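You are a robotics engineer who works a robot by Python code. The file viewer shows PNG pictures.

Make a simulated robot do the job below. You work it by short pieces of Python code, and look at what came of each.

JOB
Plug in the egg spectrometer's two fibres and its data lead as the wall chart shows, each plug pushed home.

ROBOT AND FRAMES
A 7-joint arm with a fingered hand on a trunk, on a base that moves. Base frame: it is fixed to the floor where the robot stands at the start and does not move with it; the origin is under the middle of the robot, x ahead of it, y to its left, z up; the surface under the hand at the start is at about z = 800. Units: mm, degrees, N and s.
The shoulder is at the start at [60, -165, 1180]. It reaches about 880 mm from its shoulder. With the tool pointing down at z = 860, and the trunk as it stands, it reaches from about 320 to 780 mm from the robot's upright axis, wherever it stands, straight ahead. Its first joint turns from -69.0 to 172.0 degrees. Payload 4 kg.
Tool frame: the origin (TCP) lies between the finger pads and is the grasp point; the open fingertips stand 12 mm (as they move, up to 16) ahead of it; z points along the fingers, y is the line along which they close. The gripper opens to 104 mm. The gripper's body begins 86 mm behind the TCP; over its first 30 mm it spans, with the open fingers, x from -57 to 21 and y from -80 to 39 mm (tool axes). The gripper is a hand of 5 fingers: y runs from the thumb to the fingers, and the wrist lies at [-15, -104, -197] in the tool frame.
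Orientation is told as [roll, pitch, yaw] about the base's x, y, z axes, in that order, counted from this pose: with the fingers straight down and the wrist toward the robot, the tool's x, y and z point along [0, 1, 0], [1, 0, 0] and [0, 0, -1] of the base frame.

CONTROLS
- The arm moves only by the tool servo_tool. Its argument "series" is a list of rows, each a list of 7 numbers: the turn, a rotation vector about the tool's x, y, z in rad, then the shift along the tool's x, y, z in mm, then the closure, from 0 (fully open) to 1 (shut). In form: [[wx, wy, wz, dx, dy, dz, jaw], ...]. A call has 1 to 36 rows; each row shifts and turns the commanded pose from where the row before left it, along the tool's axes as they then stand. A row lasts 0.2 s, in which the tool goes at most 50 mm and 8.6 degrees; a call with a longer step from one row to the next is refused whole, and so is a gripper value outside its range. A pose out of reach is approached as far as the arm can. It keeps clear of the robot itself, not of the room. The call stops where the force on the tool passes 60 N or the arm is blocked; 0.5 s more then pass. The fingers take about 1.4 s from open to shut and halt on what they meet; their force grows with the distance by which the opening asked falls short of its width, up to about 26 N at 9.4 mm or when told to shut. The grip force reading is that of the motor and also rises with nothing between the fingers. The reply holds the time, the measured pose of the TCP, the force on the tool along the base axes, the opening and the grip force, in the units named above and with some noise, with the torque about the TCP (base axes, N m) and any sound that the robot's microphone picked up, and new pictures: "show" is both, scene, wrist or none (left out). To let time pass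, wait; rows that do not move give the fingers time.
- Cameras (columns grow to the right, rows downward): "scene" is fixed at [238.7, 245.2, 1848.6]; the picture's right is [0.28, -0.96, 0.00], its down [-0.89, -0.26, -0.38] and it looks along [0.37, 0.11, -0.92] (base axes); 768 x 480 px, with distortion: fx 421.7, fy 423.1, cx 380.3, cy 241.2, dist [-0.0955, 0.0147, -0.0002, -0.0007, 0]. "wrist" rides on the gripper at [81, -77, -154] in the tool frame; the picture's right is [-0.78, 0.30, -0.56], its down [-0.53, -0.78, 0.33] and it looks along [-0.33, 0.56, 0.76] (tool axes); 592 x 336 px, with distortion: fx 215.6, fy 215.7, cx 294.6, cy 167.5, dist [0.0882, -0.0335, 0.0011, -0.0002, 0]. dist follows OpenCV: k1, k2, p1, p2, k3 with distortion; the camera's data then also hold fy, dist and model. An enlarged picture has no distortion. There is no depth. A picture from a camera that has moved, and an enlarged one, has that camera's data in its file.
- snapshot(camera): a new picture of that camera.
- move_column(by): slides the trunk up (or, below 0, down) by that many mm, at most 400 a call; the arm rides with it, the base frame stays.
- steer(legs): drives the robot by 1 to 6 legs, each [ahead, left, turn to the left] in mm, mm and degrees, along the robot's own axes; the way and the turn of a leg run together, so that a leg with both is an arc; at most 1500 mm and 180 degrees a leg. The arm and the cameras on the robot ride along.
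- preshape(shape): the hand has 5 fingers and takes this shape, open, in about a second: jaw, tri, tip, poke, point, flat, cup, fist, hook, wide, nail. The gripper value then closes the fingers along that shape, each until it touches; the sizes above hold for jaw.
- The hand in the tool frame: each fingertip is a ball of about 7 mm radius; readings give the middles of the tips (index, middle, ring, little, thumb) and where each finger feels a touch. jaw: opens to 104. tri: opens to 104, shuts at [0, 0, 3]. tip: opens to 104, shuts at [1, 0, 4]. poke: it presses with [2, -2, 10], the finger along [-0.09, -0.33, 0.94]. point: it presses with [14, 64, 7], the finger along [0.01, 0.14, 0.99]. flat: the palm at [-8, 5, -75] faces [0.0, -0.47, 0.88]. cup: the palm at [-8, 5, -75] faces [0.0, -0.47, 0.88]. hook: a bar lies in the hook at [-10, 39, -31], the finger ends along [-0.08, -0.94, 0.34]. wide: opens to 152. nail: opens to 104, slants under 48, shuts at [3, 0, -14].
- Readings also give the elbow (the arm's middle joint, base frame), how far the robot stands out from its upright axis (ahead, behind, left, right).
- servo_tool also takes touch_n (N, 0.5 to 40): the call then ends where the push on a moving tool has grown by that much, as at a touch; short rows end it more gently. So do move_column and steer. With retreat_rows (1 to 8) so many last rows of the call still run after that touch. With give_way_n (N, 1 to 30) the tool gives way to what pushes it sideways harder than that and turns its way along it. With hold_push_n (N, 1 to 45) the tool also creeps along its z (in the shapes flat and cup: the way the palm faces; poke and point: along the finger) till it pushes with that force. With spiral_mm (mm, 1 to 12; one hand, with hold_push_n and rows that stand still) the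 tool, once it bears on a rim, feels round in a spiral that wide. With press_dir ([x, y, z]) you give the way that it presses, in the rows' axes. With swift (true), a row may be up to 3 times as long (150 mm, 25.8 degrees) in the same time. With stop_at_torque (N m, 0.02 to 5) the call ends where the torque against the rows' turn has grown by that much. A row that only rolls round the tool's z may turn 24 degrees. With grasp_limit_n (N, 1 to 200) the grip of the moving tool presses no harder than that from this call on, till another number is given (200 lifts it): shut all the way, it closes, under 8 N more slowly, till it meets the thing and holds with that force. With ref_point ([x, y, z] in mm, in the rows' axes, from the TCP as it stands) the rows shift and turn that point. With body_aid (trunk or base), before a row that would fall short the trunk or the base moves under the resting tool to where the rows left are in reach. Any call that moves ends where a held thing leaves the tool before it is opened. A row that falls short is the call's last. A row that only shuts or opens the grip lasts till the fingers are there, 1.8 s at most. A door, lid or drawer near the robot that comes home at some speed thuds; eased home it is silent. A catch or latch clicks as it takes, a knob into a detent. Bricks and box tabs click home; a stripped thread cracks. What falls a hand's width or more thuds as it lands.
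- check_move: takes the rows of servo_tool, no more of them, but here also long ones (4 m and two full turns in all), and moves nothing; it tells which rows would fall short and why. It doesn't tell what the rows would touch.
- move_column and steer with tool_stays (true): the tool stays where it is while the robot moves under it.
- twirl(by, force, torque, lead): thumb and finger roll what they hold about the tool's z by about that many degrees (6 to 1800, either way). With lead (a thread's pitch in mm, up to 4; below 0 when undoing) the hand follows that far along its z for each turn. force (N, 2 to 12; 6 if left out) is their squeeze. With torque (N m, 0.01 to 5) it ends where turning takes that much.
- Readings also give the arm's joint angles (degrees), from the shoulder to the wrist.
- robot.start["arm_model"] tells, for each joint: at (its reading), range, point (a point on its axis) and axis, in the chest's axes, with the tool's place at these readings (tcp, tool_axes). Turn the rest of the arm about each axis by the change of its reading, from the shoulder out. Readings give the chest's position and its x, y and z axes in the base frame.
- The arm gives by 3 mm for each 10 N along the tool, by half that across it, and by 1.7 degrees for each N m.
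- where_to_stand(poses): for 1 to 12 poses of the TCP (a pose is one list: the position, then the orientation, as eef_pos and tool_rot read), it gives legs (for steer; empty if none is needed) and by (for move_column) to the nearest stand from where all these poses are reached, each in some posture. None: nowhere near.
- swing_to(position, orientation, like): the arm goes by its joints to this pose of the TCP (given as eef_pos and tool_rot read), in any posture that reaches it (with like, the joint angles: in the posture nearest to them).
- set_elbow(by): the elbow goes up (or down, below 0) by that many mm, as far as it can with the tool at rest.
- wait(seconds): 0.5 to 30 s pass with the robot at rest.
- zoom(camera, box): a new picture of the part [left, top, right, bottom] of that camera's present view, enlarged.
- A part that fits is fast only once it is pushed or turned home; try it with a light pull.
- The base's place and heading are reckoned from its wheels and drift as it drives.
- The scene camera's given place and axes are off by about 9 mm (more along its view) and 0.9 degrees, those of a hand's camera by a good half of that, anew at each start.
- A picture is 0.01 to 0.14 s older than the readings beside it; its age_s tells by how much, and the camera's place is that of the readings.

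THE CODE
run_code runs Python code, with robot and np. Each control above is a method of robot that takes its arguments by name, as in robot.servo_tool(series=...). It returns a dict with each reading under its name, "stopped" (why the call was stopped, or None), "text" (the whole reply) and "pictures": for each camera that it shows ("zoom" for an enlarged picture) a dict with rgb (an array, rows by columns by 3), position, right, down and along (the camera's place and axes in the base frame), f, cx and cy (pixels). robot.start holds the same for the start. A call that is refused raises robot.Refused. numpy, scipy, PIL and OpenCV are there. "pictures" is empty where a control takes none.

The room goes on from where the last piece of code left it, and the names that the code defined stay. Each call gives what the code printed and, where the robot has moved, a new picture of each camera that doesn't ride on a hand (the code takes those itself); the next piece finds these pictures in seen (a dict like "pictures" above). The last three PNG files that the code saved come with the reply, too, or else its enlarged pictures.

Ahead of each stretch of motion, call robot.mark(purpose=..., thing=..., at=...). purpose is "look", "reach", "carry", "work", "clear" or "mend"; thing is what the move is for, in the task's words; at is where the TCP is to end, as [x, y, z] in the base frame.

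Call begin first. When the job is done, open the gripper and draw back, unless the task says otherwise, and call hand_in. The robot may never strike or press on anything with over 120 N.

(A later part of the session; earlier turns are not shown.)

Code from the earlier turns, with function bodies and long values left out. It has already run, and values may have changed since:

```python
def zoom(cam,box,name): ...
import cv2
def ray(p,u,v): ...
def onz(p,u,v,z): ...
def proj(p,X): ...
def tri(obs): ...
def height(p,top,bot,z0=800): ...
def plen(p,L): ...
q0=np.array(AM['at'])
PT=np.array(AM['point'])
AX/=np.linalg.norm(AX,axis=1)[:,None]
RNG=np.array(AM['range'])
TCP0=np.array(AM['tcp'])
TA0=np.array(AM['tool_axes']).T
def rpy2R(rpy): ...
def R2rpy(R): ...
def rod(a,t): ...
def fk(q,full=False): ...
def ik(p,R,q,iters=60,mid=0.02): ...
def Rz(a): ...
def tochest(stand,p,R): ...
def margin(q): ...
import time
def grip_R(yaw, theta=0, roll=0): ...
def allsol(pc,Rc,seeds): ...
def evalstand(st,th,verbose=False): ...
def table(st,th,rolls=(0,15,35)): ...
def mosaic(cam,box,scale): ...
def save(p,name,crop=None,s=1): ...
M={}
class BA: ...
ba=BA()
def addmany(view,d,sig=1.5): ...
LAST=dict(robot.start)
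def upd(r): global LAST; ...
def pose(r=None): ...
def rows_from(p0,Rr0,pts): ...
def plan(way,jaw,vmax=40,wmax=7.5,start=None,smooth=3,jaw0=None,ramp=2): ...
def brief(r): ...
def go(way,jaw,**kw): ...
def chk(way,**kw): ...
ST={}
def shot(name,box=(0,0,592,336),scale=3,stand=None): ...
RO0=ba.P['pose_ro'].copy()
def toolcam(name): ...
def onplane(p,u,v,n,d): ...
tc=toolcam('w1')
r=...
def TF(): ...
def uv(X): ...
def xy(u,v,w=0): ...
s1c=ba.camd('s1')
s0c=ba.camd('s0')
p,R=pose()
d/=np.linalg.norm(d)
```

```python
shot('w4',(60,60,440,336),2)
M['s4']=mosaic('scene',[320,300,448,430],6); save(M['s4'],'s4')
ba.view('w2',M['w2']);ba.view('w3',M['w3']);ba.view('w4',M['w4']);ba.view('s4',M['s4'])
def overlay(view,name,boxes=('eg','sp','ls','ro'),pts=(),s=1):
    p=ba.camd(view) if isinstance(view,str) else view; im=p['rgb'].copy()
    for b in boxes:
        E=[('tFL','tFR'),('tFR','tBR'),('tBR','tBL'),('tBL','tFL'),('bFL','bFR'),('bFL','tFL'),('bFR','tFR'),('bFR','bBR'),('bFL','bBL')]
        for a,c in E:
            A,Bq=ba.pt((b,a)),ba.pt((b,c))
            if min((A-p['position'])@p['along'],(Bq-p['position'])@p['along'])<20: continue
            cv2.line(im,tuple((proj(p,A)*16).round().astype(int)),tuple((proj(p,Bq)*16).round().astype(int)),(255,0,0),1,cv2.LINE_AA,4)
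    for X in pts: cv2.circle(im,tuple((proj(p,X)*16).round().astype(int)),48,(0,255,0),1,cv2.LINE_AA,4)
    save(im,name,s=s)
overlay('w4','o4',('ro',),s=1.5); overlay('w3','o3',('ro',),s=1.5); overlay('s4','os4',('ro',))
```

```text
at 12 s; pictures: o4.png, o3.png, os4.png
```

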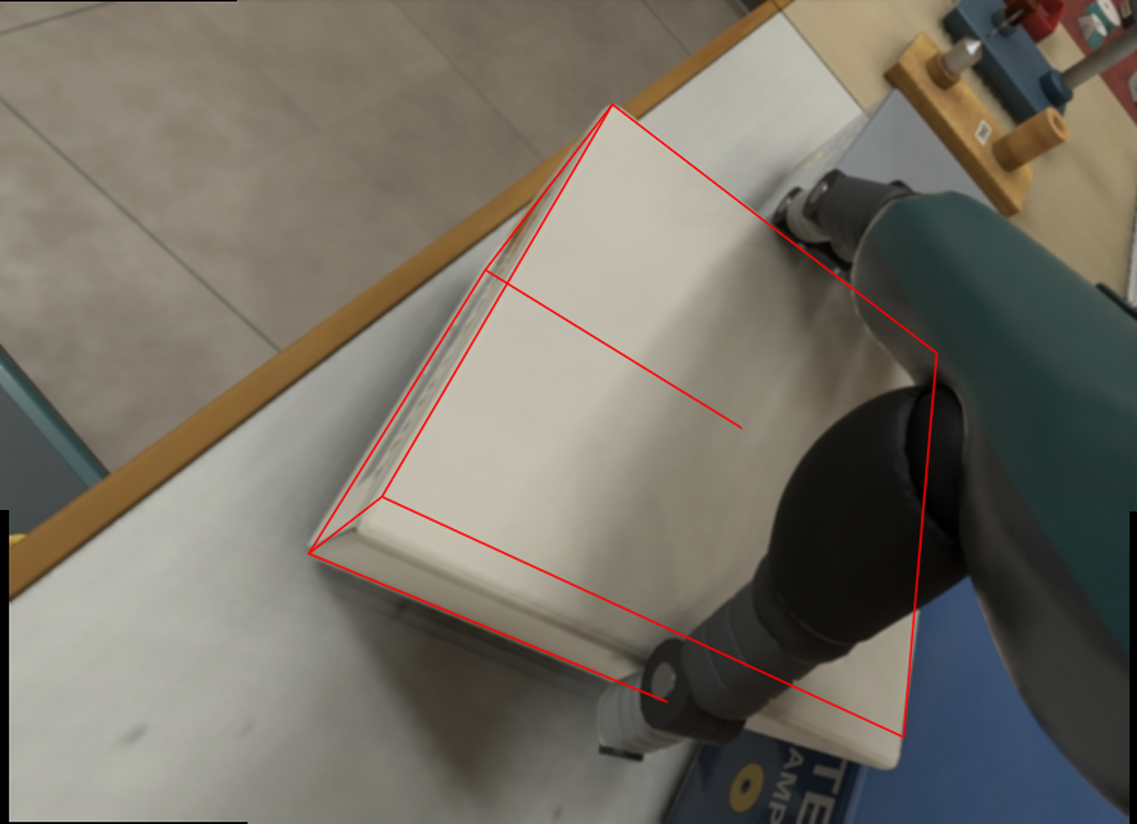

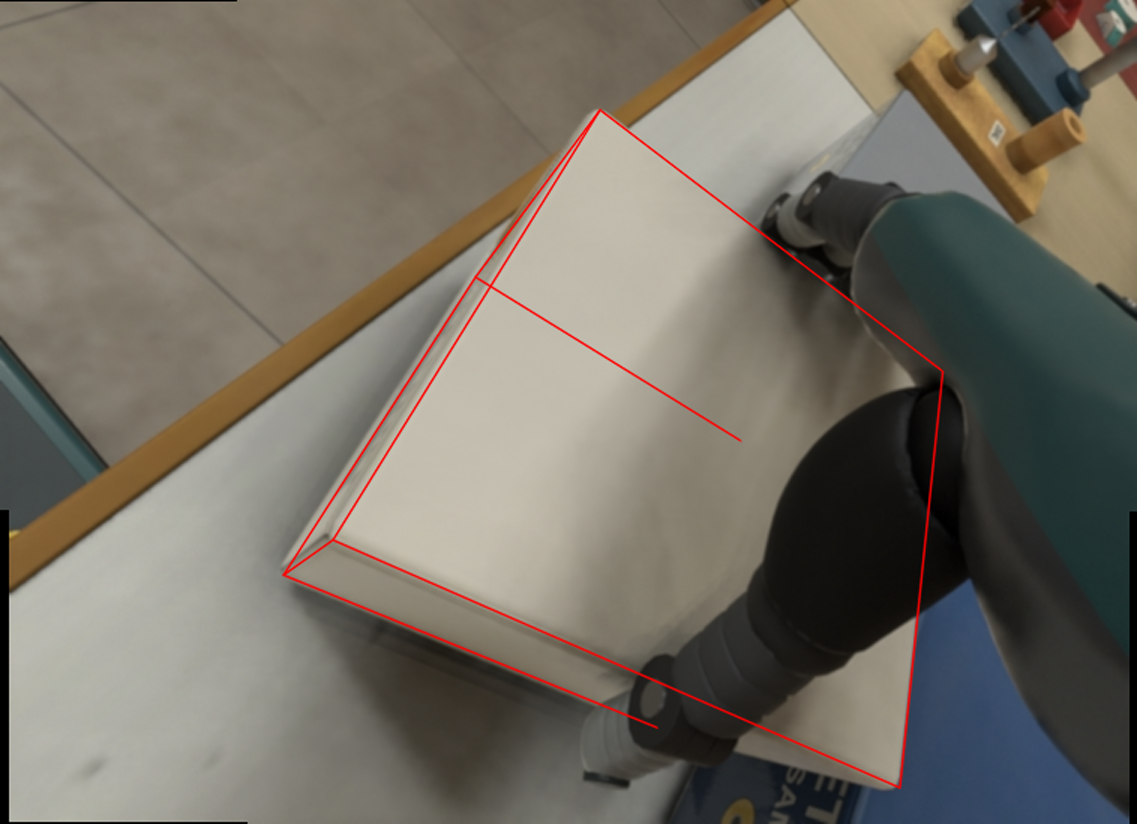

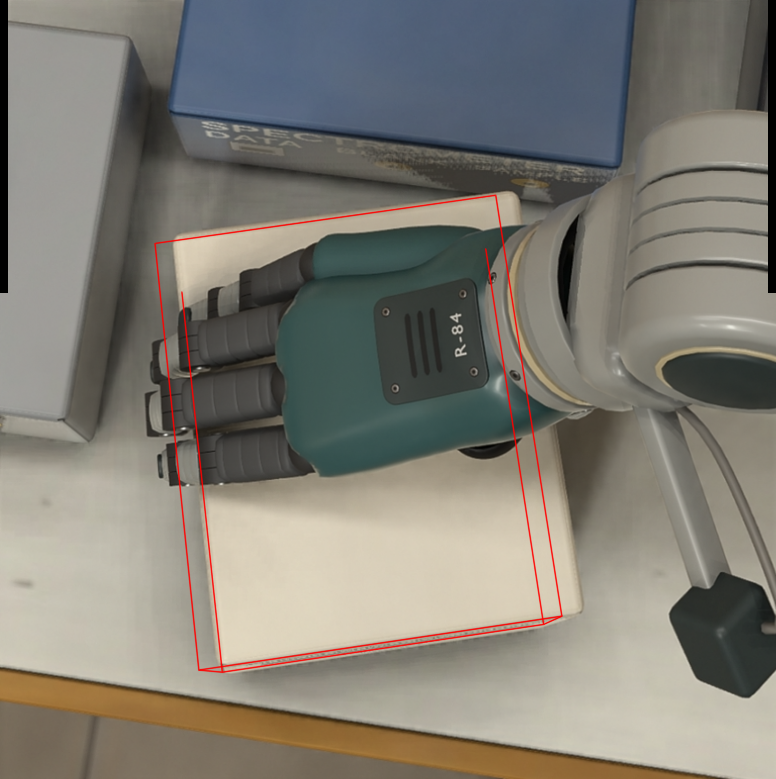

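```python
tc=toolcam('w1')
print('mid PIP',[onplane(tc,1097,351,[1,0,0],xx) for xx in (-5,-1)],'idx PIP',[onplane(tc,1017,355,[1,0,0],xx) for xx in (14,18)])
robot.mark(purpose='mend',thing='readout unit',at=[314.,296.3,907.3])
p3,R3=pose(ST['w3'])
p,R=pose()
# the commanded pose lies 20 mm along the row; go back by that much
rows=[[0,0,0,*(R3.T@(-(20*d+[0,0,1])/6)),0.3] for _ in range(6)]
print(np.array(rows[0]))
r=upd(robot.servo_tool(series=[[float(v) for v in rw] for rw in rows[:2]]+[[0,0,0,0,0,0,0.3]])); brief(r)
```

```text
mid PIP [array([ -5. ,  79.4, -55.6]), array([ -1. ,  72.1, -60.1])] idx PIP [array([ 14. ,  68.6, -44.5]), array([ 18. ,  60. , -50.9])]
[ 0.   0.   0.  -1.1  3.1  0.2  0.3]
stop: None | pos [314.4, 289.2, 910.1] rot [-0.2, -0.2, 113.7] F [0.5, 15.4, 5.2] T [-0.3, -0.04, -0.13] open 132.4 grip 20.0 q [79.7, -3.6, -92.8, 94.0, 91.2, -52.8, -19.9] chest [3.1, 3.2, 1181.6]
   > touch: [[5.2, 70.3, -20.4], [-13.3, 70.6, -5.8], [-29.3, 71.7, -17.8], [-42.6, 64.8, -19.5], [-3.3, -58.9, -14.8]]
   > joints allow a turn about the tool's z of: [120.0, -60.0]
at 13 s; pictures: scene
```

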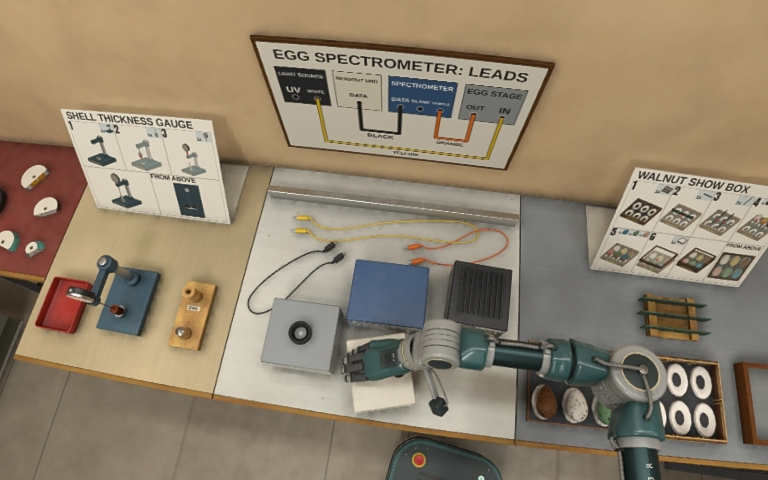

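```python
r=upd(robot.servo_tool(series=[[float(v) for v in rw] for rw in rows[:4]]+[[0,0,0,0,0,0,0.3],[0,0,0,0,3,-2,0.1],[0,0,0,0,1,-2,0.0]])); brief(r); print(r['fingertips'])
M['s5']=mosaic('scene',[320,300,448,430],6); ba.view('s5',M['s5']); overlay('s5','os5',('ro',))
```

```text
stop: None | pos [311.0, 298.5, 909.1] rot [-0.1, -0.1, 114.1] F [0.6, 0.9, 0.1] T [0.0, -0.01, 0.02] open 150.9 grip 0.1 q [79.4, -5.9, -92.7, 91.8, 91.1, -53.3, -20.1] chest [3.8, -0.8, 1181.1]
   > joints allow a turn about the tool's z of: [110.0, -60.0]
[[5.8, 81.9, -14.1], [-12.2, 84.1, -13.0], [-27.1, 83.0, -17.0], [-45.5, 75.0, -35.2], [-0.6, -82.0, -15.0]]
at 15 s; pictures: scene, os5.png
```

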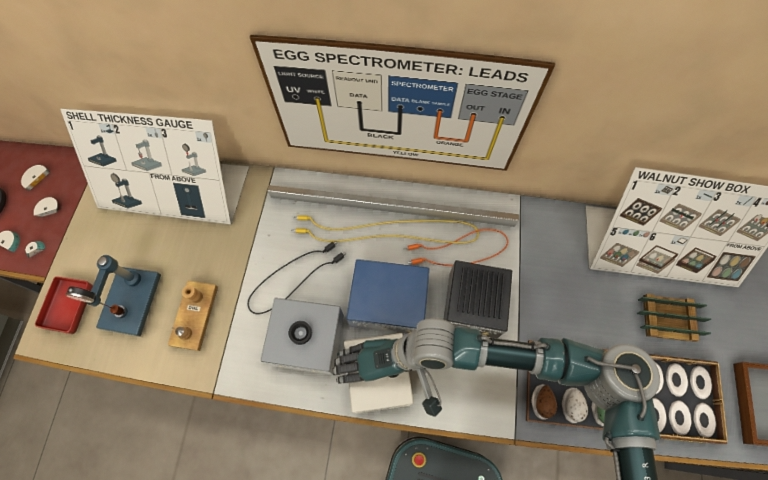

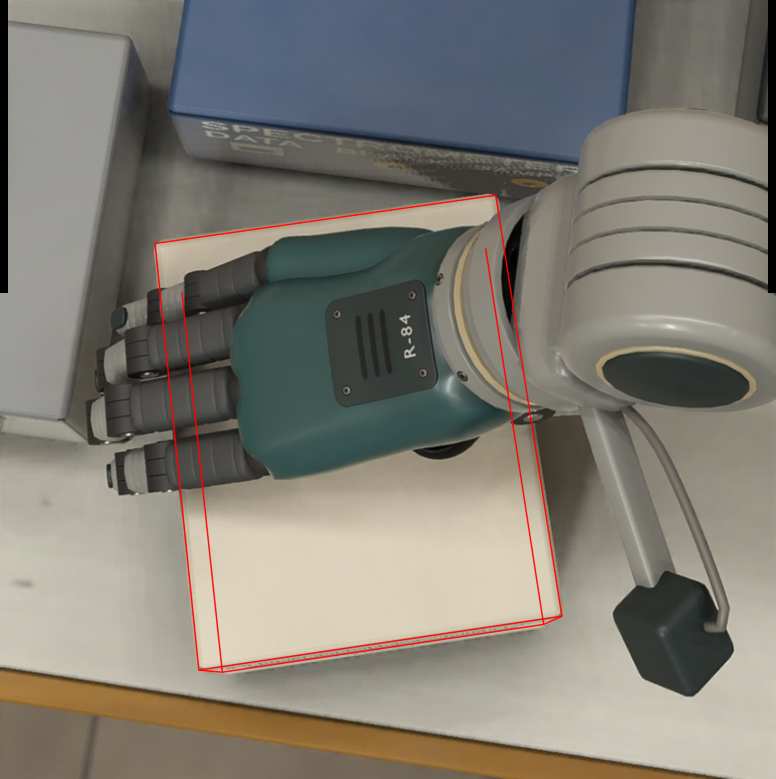

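```python
ba.obs=[o for o in ba.obs if o[1] not in('b1','b3')]
addmany('w3',{'ro tFL':(399,72),'ro tFR':(220,359),'ro bFR':(188,382),'ro tBR':(600,527)},1.5)
# the fingers felt the top at z=925.3 and the width as 129.5
ba.extra.append(lambda P,c:[(P['zt'][0]+P['dim_ro'][2]-925.3)/1.0,(P['dim_ro'][0]-129.7)/0.7])
ba.solve(); ba.show(('pose','dim','scene','wrist','zt'))
RO0=ba.P['pose_ro'].copy()
WIDE=[[((5.5,82,-14),7),((7,78,-25),8),((9,65,-47),9),((12,38,-83),11)],[((-11,83,-13),7),((-11,86,-29),8),((-11,76,-57),9),((-10,40,-86),11)],
[((-27.5,83,-16),7),((-28,82,-30),8),((-30,70,-54),9),((-30,36,-84),11)],[((-46,76,-36),7),((-46,67,-44),8),((-46,52,-55),9),((-47,25,-78),11)],
[((0,-83,-15),8),((0,-67,-30),11),((0,-45,-55),12),((0,-29,-92),20)],[((5,10,-92),17),((-42,10,-92),16)],[((5,-30,-112),18),((-40,-30,-112),18)]]
def spheres(model):
    S=[]
    for i,ch in enumerate(model):
        for (a,ra),(b,rb) in zip(ch[:-1],ch[1:]):
            for t in np.linspace(0,1,6): S.append((*(np.array(a)*(1-t)+np.array(b)*t),ra*(1-t)+rb*t,i))
    return np.array(S)
def clear(model,p,R,b):
    S=spheres(model); X=S[:,:3]@R.T+p
    if b=='table': dd=X[:,2]-ba.P['zt'][0]-S[:,3]
    else:
        x,y,yaw=ba.P['pose_'+b]; w,d,h=ba.P['dim_'+b[:2]]
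        L=(X-[x,y,ba.P['zt'][0]+h/2])@Rz(yaw); q=np.abs(L)-[d/2,w/2,h/2]
        dd=np.linalg.norm(np.maximum(q,0),axis=1)+np.minimum(q.max(1),0)-S[:,3]
    i=dd.argmin(); return round(float(dd[i]),1),int(S[i,4])
def Rx(a): return rod([1,0,0],np.radians(a))
def Ry(a): return rod([0,1,0],np.radians(a))
m=np.array([-11.3,83,-13.]); Rg=rpy2R([0,0,RO0[2]+90])
def bx(u,v,z,P=None): 
    P=RO0 if P is None else P; return Rz(P[2])@[u,v,0]+[P[0],P[1],z]
def at(X,R,m): return (np.array(X)-R@m,R)
way=[at(bx(11,82,912),Rg@Rx(16),m),at(bx(11,78,888),Rg@Rx(33),m),at(bx(11,74.5,859),Rg@Rx(42),m)]
rows,pts=plan(way,0,vmax=25,wmax=6)
for p,R,j in pts: print(p,[clear(WIDE,p,R,b) for b in('ro','eg','sp')])
dpush=Rz(RO0[2])@[-np.sin(np.radians(13)),-np.cos(np.radians(13)),0]
chk(way+[(way[-1][0]+220*dpush,way[-1][1])])
```

```text
rms 0.71 n 111
  res ('w0', ('ro', 'bFR')) [-9.3 -0.4]
scene [-11.85   1.1   -6.66   0.2   -0.87   0.25] +- [3.15 3.33 2.79 0.19 0.24 0.42]
wrist [ 1.37  0.01 -4.25  0.12 -0.58  0.43] +- [1.17 1.07 1.22 0.26 0.19 0.36]
zt [802.35] +- [1.97]
pose_eg [346.21 495.19   9.2 ] +- [1.81 1.34 0.47]
dim_eg [157.22 148.87  87.77] +- [0.71 0.79 1.42]
pose_sp [495.39 328.27   9.2 ] +- [1.31 2.11 0.48]
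dim_sp [179.35 148.19  87.11] +- [0.86 0.95 1.5 ]
pose_ls [548.04 119.47   5.56] +- [2.01 2.58 0.5 ]
dim_ls [139.04 148.36  96.12] +- [0.83 1.06 1.53]
pose_ro [311.8  299.67  24.27] +- [0.65 0.8  0.46]
dim_ro [128.9  148.72 122.64] +- [0.51 0.64 1.8 ]
[311.1 298.5 910.5] [(5.0, 4), (33.7, 2), (91.1, 4)]
[311.4 298.4 913.4] [(7.9, 0), (31.5, 2), (94.5, 4)]
[311.7 298.4 917.5] [(7.8, 0), (28.3, 2), (94.7, 3)]
[311.8 298.6 920.5] [(7.3, 0), (24.8, 2), (92.8, 3)]
[311.7 299.1 922.1] [(6.9, 0), (20.9, 2), (90.5, 3)]
[311.4 299.8 922.2] [(7.1, 0), (17.9, 2), (88.0, 3)]
[311.  300.7 920.5] [(6.5, 3), (14.1, 2), (85.5, 3)]
[310.5 301.8 914.7] [(3.9, 3), (9.9, 2), (83.1, 3)]
[310.1 302.8 908.3] [(3.5, 3), (7.0, 2), (81.7, 3)]
[309.8 303.3 904.9] [(3.0, 0), (4.9, 1), (81.1, 3)]
13 rows: would fall short: row 6 (row 6: joint 2 at its end (1 is at the shoulder); short by 6.0 mm and 7.0 degrees; another posture of the arm reaches the last pose; with body_aid the robot looks for a place from which the rows are in reach)
fingertips at the last pose, as now bent (base frame): [[319.0, 151.0, 860.0], [336.0, 159.0, 858.0], [348.0, 167.0, 862.0], [362.0, 180.0, 881.0], [376.0, 43.0, 971.0]]
at 15 s; pictures: scene
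```

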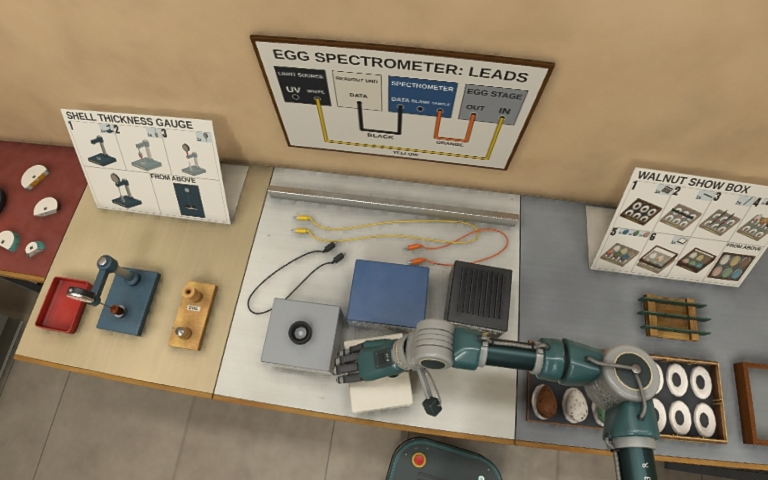

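```python
SH=PT[1]; WC0=PT[5]; WT=TA0.T@(WC0-TCP0)
def rodv(a,t):
    K=np.array([[0,-a[2],a[1]],[a[2],0,-a[0]],[-a[1],a[0],0]]); t=np.asarray(t)[...,None,None]; return np.eye(3)+np.sin(t)*K+(1-np.cos(t))*(K@K)
def mkdec(a1,a2,a3):
    a2=a2-(a2@a1)*a1; a2/=np.linalg.norm(a2); ts=np.arctan2(np.cross(a3,a1)@a2,a3@a1); Bm=np.stack([np.cross(a2,a1),a2,a1],1); E=rod(a2,-ts)
    def dec(R):
        X=Bm.T@R@E@Bm; b=np.arccos(np.clip(X[...,2,2],-1,1)); a=np.arctan2(X[...,1,2],X[...,0,2]); c=np.arctan2(X[...,2,1],-X[...,2,0])
        return np.degrees(np.stack([np.stack([a,b+ts,c],-1),np.stack([a+np.pi,-b+ts,c+np.pi],-1)]))
    return dec
dS=mkdec(*AX[:3]); dW=mkdec(*AX[4:])
q4s=np.linspace(2,144,143); W4=np.array([PT[3]+rod(AX[3],np.radians(q-q0[3]))@(WC0-PT[3])-SH for q in q4s]); D4=np.linalg.norm(W4,axis=1)
i0=D4.argmax(); PSI=np.radians(np.arange(0,360,4.))
wrap=lambda a:(a+180)%360-180
def aik(pc,Rc):
    w=pc+Rc@WT-SH; dd=np.linalg.norm(w)
    if dd>D4[i0] or dd<D4[-1]: return np.zeros((0,7))
    q4=np.interp(-dd,-D4[i0:],q4s[i0:]); R4=rod(AX[3],np.radians(q4-q0[3])); w0=PT[3]+R4@(WC0-PT[3])-SH
    a=np.cross(w0,w); s=np.linalg.norm(a); Ra=rod(a/s,np.arctan2(s,w0@w)); Rs=rodv(w/dd,PSI)@Ra
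    Rw=np.swapaxes(Rs@R4,1,2)@(Rc@TA0.T)
    S=wrap(dS(Rs)+q0[:3]); Wq=wrap(dW(Rw)+q0[4:])
    Q=np.concatenate([np.c_[S[i],np.full(len(PSI),q4),Wq[j]] for i in(0,1) for j in(0,1)])
    return Q[(Q>=RNG[:,0]).all(1)&(Q<=RNG[:,1]).all(1)]
def mg(Q): return np.minimum(Q-RNG[:,0],RNG[:,1]-Q).min(-1)
def best(st,p,R,fam=-1):
    Q=aik(*tochest(st,p,R)); Q=Q[(Q[:,5]*fam>=0)&(Q[:,2]<30)] if fam else Q
    if not len(Q): return -9,None
    i=mg(Q).argmax(); return mg(Q)[i],Q[i]
print(best((3,0,0,1181),*pose()))
zt=802.4
PO={'push0':way[-1],'push1':(way[-1][0]+220*dpush,way[-1][1]),'now':pose(),
 'o2':([620,283,812],grip_R(119,20,15)),'o1':([656,303,812],grip_R(119,20,0)),
 'SAMPLE':(xy(-35,-145.5,38),grip_R(9.2,20,15)),'SAMPLEpre':(xy(-90,-145.5,60),grip_R(9.2,20,15)),
 'OUT':(ba.pt(('eg','OUT'))-[35,6,0],grip_R(9.2,20,15)),'IN':(ba.pt(('eg','IN'))-[35,6,0],grip_R(9.2,20,15)),
 'y1':([654,620,812],grip_R(105,20,0)),'y2':([616,611,812],grip_R(105,20,0)),'WHITE':(ba.pt(('ls','WHITE'))-[35,3,0],grip_R(5.5,20,15)),
 'k1':([593,519,812],grip_R(-35,15,0)),'k2':([571,487,812],grip_R(-35,15,0)),'DATA':(xy(-30,-33,38),grip_R(9.2,15,0)),'RDATA':(xy(-235,-125,38),grip_R(9.2,15,0))}
def search(keys,Ds=(230,280,330,380,430),vs=range(-100,600,50),hs=range(-30,91,15),zs=(1030,1120,1210,1300,1400),fam=-1,top=6):
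    out=[]
    for D in Ds:
        for v in vs:
            X=xy(-207-D,v-200)
            for h in hs:
                ms=[];zz=[]
                for k in keys:
                    mm=[best((X[0],X[1],h,z),*PO[k],fam)[0] for z in zs]; ms.append(max(mm)); zz.append(zs[int(np.argmax(mm))])
                    if ms[-1]<0: break
                if min(ms)>0: out.append((round(min(ms),1),D,X[:2].round(),h,np.round(ms),zz))
    out.sort(key=lambda a:-a[0]); print(keys,len(out)); [print('  ',*o) for o in out[:top]]; return out
t=time.time()
o=search(['OUT','o1','push0','push1','o2','SAMPLE','SAMPLEpre']); print(time.time()-t)
```

```text
(np.float64(17.21173944118874), array([ 75.2,  -5.8, -89.1,  91.6,  87.5, -57.5, -20.5]))
['OUT', 'o1', 'push0', 'push1', 'o2', 'SAMPLE', 'SAMPLEpre'] 254
   35.0 380 [-148.  163.] 90 [37. 43. 36. 40. 41. 38. 35.] [1400, 1120, 1400, 1400, 1120, 1400, 1400]
   34.3 380 [-156.  212.] 90 [40. 46. 34. 36. 46. 44. 35.] [1400, 1120, 1400, 1400, 1120, 1400, 1400]
   32.7 380 [-172.  311.] 60 [34. 43. 35. 46. 46. 36. 33.] [1400, 1120, 1400, 1400, 1030, 1400, 1400]
   31.5 380 [-172.  311.] 75 [37. 40. 34. 31. 38. 33. 36.] [1400, 1120, 1400, 1400, 1030, 1400, 1400]
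   30.8 380 [-140.  114.] 90 [33. 46. 31. 37. 38. 34. 36.] [1400, 1210, 1400, 1400, 1120, 1400, 1400]
   30.2 380 [-132.   64.] 90 [31. 40. 43. 35. 37. 30. 38.] [1300, 1120, 1400, 1400, 1120, 1400, 1400]
4.531790494918823
at 15 s; pictures: none, as the robot has not moved
```

```python
PO['back0']=at(xy(-104,-303-72,57),rpy2R([0,0,-66])@Rx(42),m); PO['back1']=at(xy(-130,-125-72,57),rpy2R([0,0,-81])@Rx(42),m)
allk=['k1','RDATA','y1','OUT','WHITE','k2','DATA','IN','y2','o1','o2','SAMPLE','push0','push1','back0','back1']
t=time.time()
o=search(allk,Ds=(240,270,300,340,380),vs=range(0,700,50),hs=range(15,136,15),top=10); print(time.time()-t)
fib=[k for k in allk if k not in('k1','k2')]
o=search(fib,Ds=(240,270,300,340,380),vs=range(0,700,50),hs=range(15,136,15),top=10); print(time.time()-t)
o=search(['k1','k2','DATA'],Ds=(240,270,300,340,380),vs=range(0,900,50),hs=range(-45,136,15),top=10); print(time.time()-t)
```

```text
['k1', 'RDATA', 'y1', 'OUT', 'WHITE', 'k2', 'DATA', 'IN', 'y2', 'o1', 'o2', 'SAMPLE', 'push0', 'push1', 'back0', 'back1'] 156
   19.7 240 [-73. 580.] 60 [20. 38. 58. 23. 39. 20. 30. 25. 55. 40. 36. 51. 30. 35. 28. 36.] [1400, 1400, 1300, 1400, 1400, 1400, 1400, 1400, 1400, 1030, 1120, 1400, 1400, 1300, 1400, 1300]
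   16.9 240 [-65. 531.] 60 [17. 33. 69. 24. 43. 18. 27. 23. 58. 43. 37. 45. 24. 39. 34. 42.] [1400, 1400, 1300, 1400, 1400, 1400, 1400, 1400, 1400, 1120, 1120, 1400, 1400, 1300, 1400, 1400]
   15.7 240 [ -9. 185.] 135 [17. 26. 37. 37. 33. 16. 44. 30. 38. 18. 18. 39. 24. 22. 28. 30.] [1030, 1400, 1300, 1400, 1400, 1300, 1400, 1400, 1300, 1300, 1300, 1400, 1400, 1400, 1400, 1400]
   15.7 240 [-81. 630.] 30 [18. 28. 67. 25. 49. 16. 38. 26. 64. 29. 25. 30. 33. 37. 33. 37.] [1300, 1400, 1210, 1400, 1400, 1300, 1400, 1400, 1300, 1030, 1030, 1400, 1400, 1300, 1210, 1400]
   14.3 240 [ -1. 136.] 135 [16. 27. 40. 43. 36. 14. 38. 34. 43. 23. 22. 38. 24. 23. 29. 26.] [1030, 1400, 1300, 1400, 1400, 1030, 1400, 1400, 1300, 1300, 1300, 1400, 1400, 1400, 1400, 1400]
   14.0 240 [-73. 580.] 30 [17. 27. 69. 27. 35. 14. 34. 25. 66. 46. 41. 34. 28. 50. 32. 44.] [1300, 1400, 1210, 1400, 1210, 1300, 1400, 1400, 1300, 1030, 1120, 1400, 1400, 1400, 1300, 1400]
   13.7 270 [-87. 477.] 90 [14. 37. 44. 24. 28. 14. 41. 25. 49. 21. 17. 39. 31. 27. 17. 31.] [1030, 1400, 1210, 1400, 1400, 1030, 1400, 1400, 1400, 1120, 1120, 1400, 1400, 1400, 1400, 1400]
   13.4 270 [-79. 427.] 105 [13. 36. 45. 24. 25. 14. 42. 26. 45. 15. 16. 40. 32. 22. 14. 29.] [1030, 1400, 1210, 1400, 1400, 1030, 1400, 1400, 1210, 1120, 1120, 1400, 1400, 1400, 1400, 1400]
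   13.2 240 [-65. 531.] 30 [17. 25. 69. 28. 33. 13. 31. 26. 67. 55. 48. 37. 25. 50. 36. 36.] [1300, 1400, 1210, 1400, 1400, 1300, 1400, 1400, 1300, 1120, 1120, 1400, 1400, 1400, 1300, 1400]
   13.1 270 [-39. 181.] 135 [19. 27. 31. 39. 32. 19. 41. 32. 36. 15. 13. 41. 20. 19. 26. 33.] [1120, 1400, 1300, 1400, 1400, 1030, 1400, 1400, 1300, 1210, 1210, 1400, 1400, 1400, 1400, 1400]
7.579023838043213
['RDATA', 'y1', 'OUT', 'WHITE', 'DATA', 'IN', 'y2', 'o1', 'o2', 'SAMPLE', 'push0', 'push1', 'back0', 'back1'] 268
   29.1 340 [-156.  466.] 45 [30. 60. 31. 30. 29. 30. 69. 35. 31. 38. 34. 49. 29. 43.] [1400, 1030, 1400, 1210, 1400, 1400, 1120, 1030, 1030, 1400, 1400, 1400, 1300, 1400]
   28.0 340 [-132.  317.] 90 [28. 44. 35. 40. 28. 30. 44. 33. 34. 44. 29. 30. 29. 36.] [1400, 1120, 1400, 1400, 1300, 1400, 1300, 1210, 1210, 1400, 1400, 1300, 1400, 1400]
   27.5 300 [-117.  472.] 45 [28. 69. 27. 35. 28. 28. 70. 49. 47. 33. 28. 48. 29. 32.] [1400, 1120, 1400, 1300, 1400, 1400, 1210, 1030, 1120, 1400, 1400, 1400, 1300, 1400]
   27.2 300 [-125.  521.] 45 [31. 69. 29. 45. 32. 27. 70. 40. 37. 29. 31. 32. 29. 34.] [1400, 1120, 1400, 1300, 1400, 1400, 1210, 1030, 1030, 1300, 1400, 1300, 1210, 1400]
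   27.1 270 [-95. 526.] 15 [28. 55. 27. 60. 30. 32. 61. 38. 35. 46. 33. 55. 62. 42.] [1400, 1030, 1400, 1400, 1400, 1400, 1030, 1030, 1030, 1400, 1400, 1400, 1400, 1400]
   26.7 300 [-61. 126.] 120 [28. 45. 49. 39. 27. 39. 49. 29. 27. 41. 28. 27. 30. 27.] [1400, 1210, 1400, 1400, 1300, 1400, 1210, 1300, 1300, 1400, 1400, 1400, 1400, 1400]
   26.5 340 [-148.  416.] 45 [29. 58. 29. 30. 27. 32. 67. 47. 43. 41. 32. 50. 33. 29.] [1400, 1030, 1400, 1400, 1400, 1400, 1120, 1030, 1030, 1400, 1400, 1400, 1300, 1400]
   26.0 300 [-117.  472.] 60 [30. 67. 29. 49. 28. 26. 64. 38. 38. 40. 27. 36. 41. 41.] [1400, 1210, 1400, 1300, 1400, 1400, 1300, 1120, 1030, 1400, 1400, 1400, 1400, 1400]
   26.0 300 [-125.  521.] 60 [33. 66. 26. 45. 32. 26. 63. 36. 33. 50. 31. 28. 38. 49.] [1400, 1210, 1400, 1400, 1400, 1400, 1300, 1030, 1030, 1400, 1400, 1300, 1400, 1400]
   25.9 340 [-148.  416.] 60 [29. 67. 32. 49. 26. 30. 67. 41. 43. 30. 30. 29. 41. 39.] [1400, 1030, 1400, 1400, 1400, 1400, 1120, 1030, 1030, 1300, 1400, 1300, 1300, 1400]
24.10033369064331
['k1', 'k2', 'DATA'] 420
   36.8 240 [-129.  926.] 60 [37. 38. 39.] [1120, 1120, 1400]
   35.7 270 [-159.  921.] 60 [36. 40. 36.] [1030, 1030, 1400]
   35.3 300 [-181.  867.] 60 [35. 40. 45.] [1030, 1030, 1400]
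   34.9 270 [-151.  872.] 60 [35. 35. 45.] [1030, 1120, 1400]
   34.4 300 [-173.  817.] 75 [38. 34. 38.] [1030, 1030, 1400]
   33.1 240 [-129.  926.] 45 [33. 34. 41.] [1030, 1030, 1300]
   33.0 240 [-137.  975.] 45 [33. 41. 44.] [1030, 1030, 1210]
   32.9 240 [-137.  975.] 60 [34. 36. 33.] [1030, 1030, 1300]
   32.7 300 [-173.  817.] 60 [34. 33. 43.] [1030, 1030, 1300]
   32.0 340 [-196.  712.] 75 [32. 32. 43.] [1030, 1030, 1400]
26.941468238830566
at 15 s; pictures: none, as the robot has not moved
```

```python
LEGS=np.array([[219,623],[207,683],[311,-15],[323,-83]])
def legclear(x,y,h):
    L=(np.c_[LEGS-[x,y],np.zeros(4)]@Rz(h))[:,:2]; q=np.abs(L)-140
    return (np.linalg.norm(np.maximum(q,0),axis=1)+np.minimum(q.max(1),0)-100).min()-20
VAR={k:[v] for k,v in PO.items()}
for k,pp in (('k1',[593,519,812]),('k2',[571,487,812])): VAR[k]=[(pp,grip_R(-35,th,0)) for th in(15,28)]
for k in('SAMPLE','OUT','IN','WHITE'): VAR[k]=[(PO[k][0],grip_R(9,20,ro)) for ro in(0,20)]
zs=(1100,1200,1300,1400)
def mtab(st,keys): return np.array([[max(best((*st,z),*v)[0] for v in VAR[k]) for z in zs] for k in keys])
out=[];t=time.time()
for D in(240,265,290,320):
    for v in range(50,401,50):
        for h in range(10,81,10):
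            X=xy(-207-D,v); lc=legclear(X[0],X[1],h)
            if lc<25: continue
            if mtab((X[0],X[1],h),['k2']).max()<5: continue
            T=mtab((X[0],X[1],h),allk); out.append((round(T.max(1).min(),1),round(T[:,1:].max(1).min(),1),round(T[:,2].min(),1),D,X[:2].round(),h,round(lc),T))
out.sort(key=lambda a:-a[0]); [print(*o[:-1]) for o in out[:14]]; print(time.time()-t)
for k,rw in zip(allk,out[0][-1]): print(k,rw)
```

```text
17.6 17.6 3.0 240 [-49. 432.] 50 59
17.5 17.5 2.4 240 [-49. 432.] 60 39
17.2 17.2 5.3 240 [-57. 482.] 50 26
17.1 17.1 -9.0 240 [-65. 531.] 30 32
17.0 17.0 4.8 265 [-66. 379.] 80 59
16.9 16.9 1.7 240 [-41. 383.] 80 40
16.7 16.7 3.8 265 [-66. 379.] 70 72
16.7 16.7 -9.0 265 [-90. 527.] 40 38
16.6 16.6 2.4 240 [-41. 383.] 50 91
16.2 16.2 0.8 240 [-41. 383.] 60 78
16.2 16.2 2.0 265 [-74. 428.] 70 39
16.0 16.0 0.6 240 [-41. 383.] 70 56
15.9 15.9 8.4 265 [-74. 428.] 80 34
15.1 -9.0 -9.0 265 [-98. 576.] 30 38
9.573240518569946
k1 [11.9 17.6 12.1 -9. ]
RDATA [-9.  -9.   6.1 23.9]
y1 [53.5 62.  65.4 39.7]
OUT [ 1.6 10.5 17.2 26.8]
WHITE [12.  27.2 41.4 53.5]
k2 [11.  18.5 19.3  9.3]
DATA [-9.   5.2 19.5 24. ]
IN [-9.  -9.  14.2 24.9]
y2 [44.1 52.4 66.3 53.9]
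o1 [36.9 28.5 51.  -9. ]
o2 [40.4 23.2 51.6 18.1]
SAMPLE [-9.   4.3 18.1 34.5]
push0 [-9. -9.  3. 18.]
push1 [-9.  11.2 24.9 37.4]
back0 [15.1 23.2 35.8 45. ]
back1 [-9.   4.  12.7 26.2]
at 15 s; pictures: none, as the robot has not moved
```

```python
def arc_to(x,y,h):
    x0,y0,h0=LAST['robot x, y, heading']; th=np.radians(h-h0); c=np.array([x-x0,y-y0,0])
    v=Rz(h0+(h-h0)/2).T@c*(1 if abs(th)<1e-3 else (th/2)/np.sin(th/2)); return [float(v[0]),float(v[1]),float(h-h0)]
robot.mark(purpose='reach',thing='readout unit',at=[float(v) for v in way[-1][0]])
r=upd(robot.move_column(by=160)); brief(r)
leg=arc_to(-90,230,25); print(leg)
r=upd(robot.steer(legs=[leg],tool_stays=True)); brief(r); print(r['robot x, y, heading'],r['elbow'])
```

```text
stop: None | pos [311.8, 299.8, 1068.8] rot [0.0, -0.1, 114.1] F [-0.5, 0.6, 0.3] T [-0.01, -0.03, 0.02] open 151.4 grip 0.1 q [79.3, -6.0, -93.1, 91.7, 91.1, -52.9, -20.1] chest [4.0, -0.0, 1343.5]
[-39.618709652394244, 248.93647309865318, 25.3]
stop: None | pos [310.0, 300.1, 1069.3] rot [0.1, -0.1, 114.4] F [0.1, -0.2, 0.3] T [-0.06, -0.02, -0.02] open 151.4 grip 0.1 q [77.5, 66.0, -89.8, 121.9, 103.4, -53.3, -41.6] chest [-89.3, 229.6, 1341.8]
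[-92.9, 232.9, 25.5] [298.9, -95.7, 1308.4]
at 23 s; pictures: scene
```

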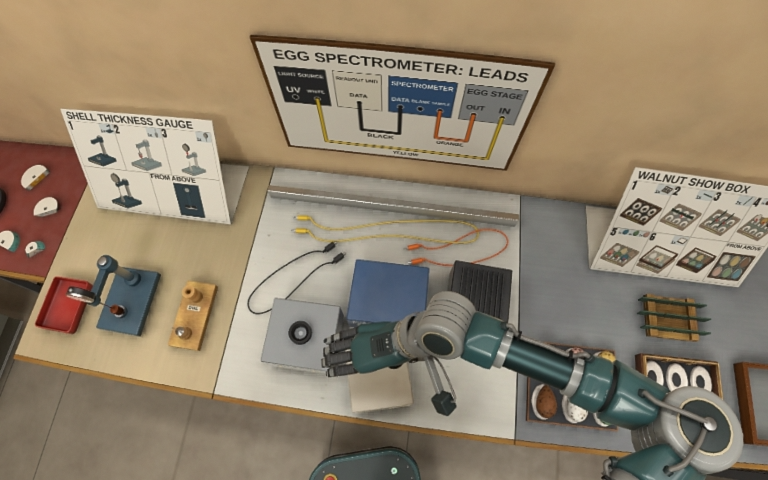

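```python
for st in [(-89,230,25.5,1342),(-85,470,50,1342)]:
    print(st,[(k,round(best(st,*v)[0]),best(st,*v)[1]) for k,v in (('now',pose()),('push0',PO['push0']),('push1',PO['push1']))])
shot('w5',(0,0,440,336),3)
```

```text
(-89, 230, 25.5, 1342) [('now', 22, array([ 100.5,   63.4, -117.1,  121.7,  111.9,  -43. ,  -46.1])), ('push0', 38, array([  72.1,   33.7, -108. ,  106.2,   65.6,  -73.4,   -9.1])), ('push1', 28, array([  70.5,   69.7, -110.4,  116.5,   60.8,  -63.9,  -32.2]))]
(-85, 470, 50, 1342) [('now', 12, array([  46.6,  135.4,  -96. ,  121.6,  150.5,  -51.7, -119.5])), ('push0', 14, array([-48.2, 116.1, -32.8, 129.7,  20.8, -27.5,  28.5])), ('push1', 38, array([ -7. , 109.4, -91. , 104.7, -92.3,  -5.7, 118.2]))]
at 23 s; pictures: w5.png
```

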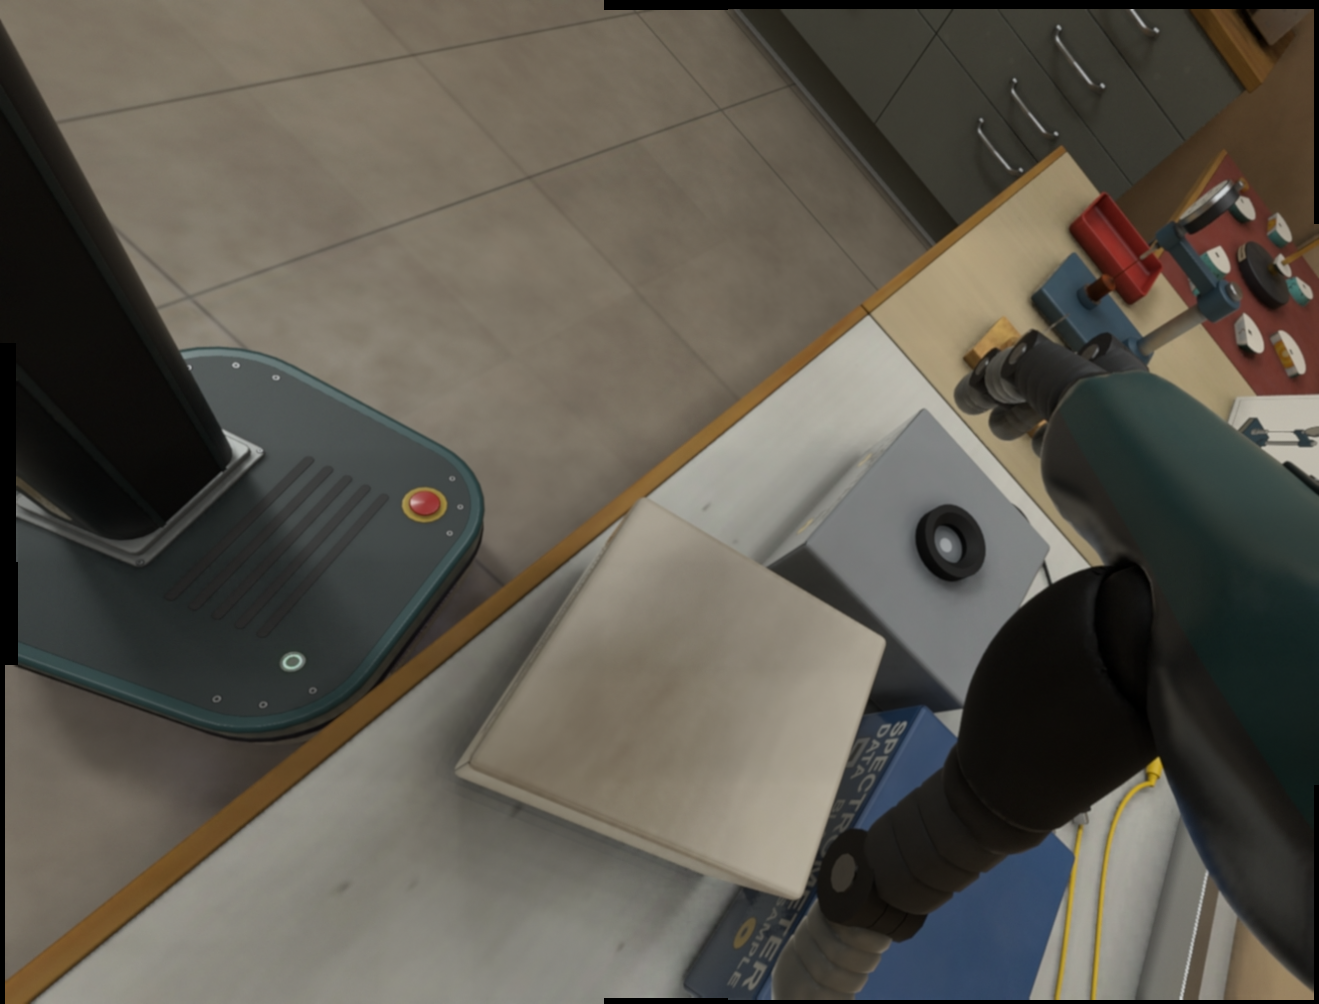

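```python
ba.view('w5',M['w5'],stand=1)
addmany('w5',{'ro tFL':(643,496),'ro tBL':(887,640),'ro tFR':(470,764),'ro bFR':(455,772),'ro tBR':(799,900),'eg tFR':(806,545),'eg tFL':(922,408),'eg tBL':(1051,548),'eg OUT':(866,465),'eg IN':(806,527),
 'sp tBL':(1076,857),'sp tFL':(922,706),'sp SAMPLE':(744,934),'sp bFR':(683,982)},1.5)
for k,q in {'cup':(946,545),'tj':(869,312),'tc':(1066,153),'m7':(622,946),'m10':(343,887),'m11':(413,884),'m5':(706,507)}.items(): ba.add('w5',k,*q,1.5)
ba.addpt('w1','fl1',178,255,z=0); ba.add('w5','fl1',191,297)
ba.addpt('w1','fl2',537,141,z=0); ba.add('w5','fl2',529,177)
ba.addpt('w1','fl3',735,80,z=0); ba.add('w5','fl3',720,110)
ba.extra.append(lambda P,c:[P['p_fl%d'%i][2]/4 for i in(1,2,3)])
ba.solve(); ba.show(('pose','dim','scene','wrist','zt','st','sock'))
STAND=1
def w2r(p,R=None):
    e=ba.P[f'st{STAND}']; Q=Rz(e[2]); c=np.array([400,300,0.]); pp=c+Q.T@(np.array(p,float)-c-[e[0],e[1],0])
    return pp if R is None else (pp,Q.T@R)
def r2w(p,R=None):
    e=ba.P[f'st{STAND}']; Q=Rz(e[2]); c=np.array([400,300,0.]); pp=c+Q@(np.array(p,float)-c)+[e[0],e[1],0]
    return pp if R is None else (pp,Q@R)
RO0=ba.P['pose_ro'].copy(); Rg=rpy2R([0,0,RO0[2]+90])
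wayw=[at(bx(11,79,945),Rg@Rx(42),m),at(bx(11,77,895),Rg@Rx(42),m),at(bx(11,74.5,860),Rg@Rx(42),m)]
way=[w2r(*w) for w in wayw]
rows,pts=plan(way,0,vmax=30)
for p,R,j in pts: print(p,[clear(WIDE,*r2w(p,R),b) for b in('ro','eg','sp')])
dpush=Rz(RO0[2])@[-np.sin(np.radians(13)),-np.cos(np.radians(13)),0]
chk(way+[(way[-1][0]+220*dpush,way[-1][1])])
```

```text
rms 0.7 n 138
  res ('w0', ('ro', 'bFR')) [-9.4 -0.4]
scene [-12.22   1.69  -6.67   0.24  -0.86   0.25] +- [2.99 3.26 2.73 0.19 0.24 0.42]
wrist [ 1.57 -0.19 -4.43  0.11 -0.59  0.43] +- [1.13 0.99 1.21 0.26 0.18 0.35]
zt [802.19] +- [1.82]
pose_eg [346.36 495.45   9.22] +- [1.77 1.29 0.47]
dim_eg [157.31 149.02  87.36] +- [0.67 0.73 1.22]
pose_sp [495.56 328.53   9.18] +- [1.21 2.09 0.47]
dim_sp [178.85 148.41  86.79] +- [0.83 0.88 1.32]
pose_ls [548.12 119.56   5.57] +- [1.95 2.55 0.49]
dim_ls [139.06 148.39  96.15] +- [0.81 1.04 1.52]
pose_ro [311.72 299.68  24.26] +- [0.62 0.78 0.46]
dim_ro [128.85 148.56 122.79] +- [0.48 0.6  1.62]
sock_OUT [41.3  38.69] +- [0.79 1.93]
sock_IN [-38.7   37.99] +- [0.76 1.91]
sock_UV [31.54 36.4 ] +- [0.92 2.39]
sock_WHITE [-33.03  36.53] +- [1.   2.44]
sock_DATA [56.88 36.17] +- [0.75 2.34]
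sock_BLANK [ 1.06 34.54] +- [0.98 5.02]
sock_SAMPLE [-56.42  36.4 ] +- [0.68 2.31]
sock_RDATA [-0.16 36.57] +- [1.26 6.09]
st1 [-1.51 -1.5   0.11] +- [0.67 0.75 0.14]
[ 310.   300.6 1064.7] [(143.5, 1), (179.5, 1), (207.5, 4)]
[ 309.9  301.7 1055.4] [(127.4, 1), (163.0, 1), (197.4, 2)]
[ 309.8  303.3 1041.6] [(103.3, 1), (138.4, 1), (176.9, 2)]
[ 309.7  304.8 1027.5] [(79.0, 1), (113.9, 1), (157.2, 2)]
[ 309.6  306.4 1012.3] [(54.1, 1), (89.4, 1), (138.4, 2)]
[309.6 307.8 993.7] [(26.7, 1), (63.3, 1), (120.1, 2)]
[309.9 308.1 965.2] [(6.5, 0), (33.5, 2), (97.9, 3)]
[310.4 306.8 935.5] [(5.0, 0), (14.2, 2), (86.3, 3)]
[311.  305.6 915.8] [(3.7, 0), (7.9, 3), (82.8, 3)]
[311.3 305.  905.9] [(3.0, 0), (5.6, 2), (81.5, 3)]
15 rows: every row is in reach
fingertips at the last pose, as now bent (base frame): [[321.0, 152.0, 862.0], [336.0, 159.0, 860.0], [349.0, 168.0, 863.0], [363.0, 185.0, 882.0], [376.0, 42.0, 974.0]]
at 23 s; pictures: scene
```

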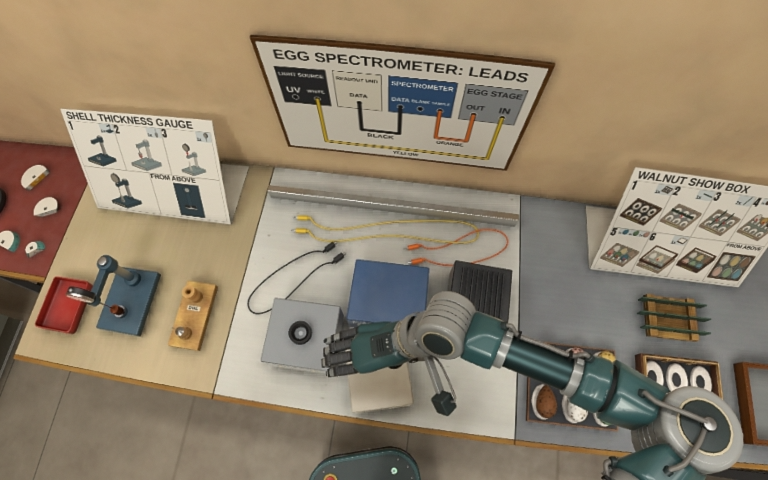

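```python
go([w2r(*at(bx(11,79,935),Rg@Rx(42),m))],0,vmax=35)
go(way[1:],0,touch_n=5,vmax=20,ramp=0)
if not LAST['stopped']:
    p,R=pose(); robot.mark(purpose='work',thing='readout unit',at=[float(v) for v in p+220*dpush])
    go([(p+40*dpush,R)],0,vmax=8,ramp=1); print(LAST['fingertips'])
M['s6']=mosaic('scene',[320,300,448,430],6); ba.view('s6',M['s6']); overlay('s6','os6',('ro',))
shot('w6',(60,60,440,336),2); ba.view('w6',M['w6'],stand=1); overlay('w6','o6',('ro',),s=1.4)
```

```text
stop: None | pos [309.2, 309.3, 982.3] rot [0.0, 41.9, 113.9] F [-0.2, 0.3, 0.4] T [0.04, 0.02, 0.01] open 151.5 grip 0.1 q [81.1, 35.2, -105.5, 113.4, 73.8, -79.3, -6.9] chest [-88.9, 230.5, 1339.6]
   > joints allow a turn about the tool's z of: [160.0, -170.0]
   rows 8 err [-0.2  0.2  1.4] [ 0.1  0.  -0.3]
stop: None | pos [313.1, 305.7, 905.8] rot [0.0, 42.0, 114.4] F [-0.6, 0.1, -0.1] T [-0.03, 0.02, 0.02] open 151.5 grip 0.1 q [73.4, 33.5, -108.8, 106.3, 66.3, -73.1, -9.0] chest [-89.0, 230.4, 1339.6]
   > joints allow a turn about the tool's z of: [90.0, -170.0]
   rows 4 err [ 1.8  0.7 -0.1] [0.  0.  0.2]
stop: None | pos [315.9, 278.7, 907.0] rot [-0.9, 40.0, 114.2] F [-3.6, 19.7, -0.3] T [0.54, 0.08, 0.0] open 152.1 grip 0.0 q [73.9, 39.9, -110.1, 110.7, 64.4, -69.7, -10.7] chest [-90.5, 234.9, 1342.9]
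   > touch: [[6.5, 81.2, -12.5], [-11.6, 82.5, -12.2], [-28.1, 79.5, -14.3], [-47.2, 38.9, -59.9], -]
   > joints allow a turn about the tool's z of: [90.0, -170.0]
   rows 7 err [-5.  12.2  1.2] [2.1 0.2 0.4]
[[5.9, 85.3, -15.4], [-11.1, 86.1, -15.6], [-27.8, 83.6, -17.2], [-45.7, 78.0, -38.2], [-0.2, -83.6, -15.1]]
at 32 s; pictures: scene, os6.png, w6.png, o6.png
```

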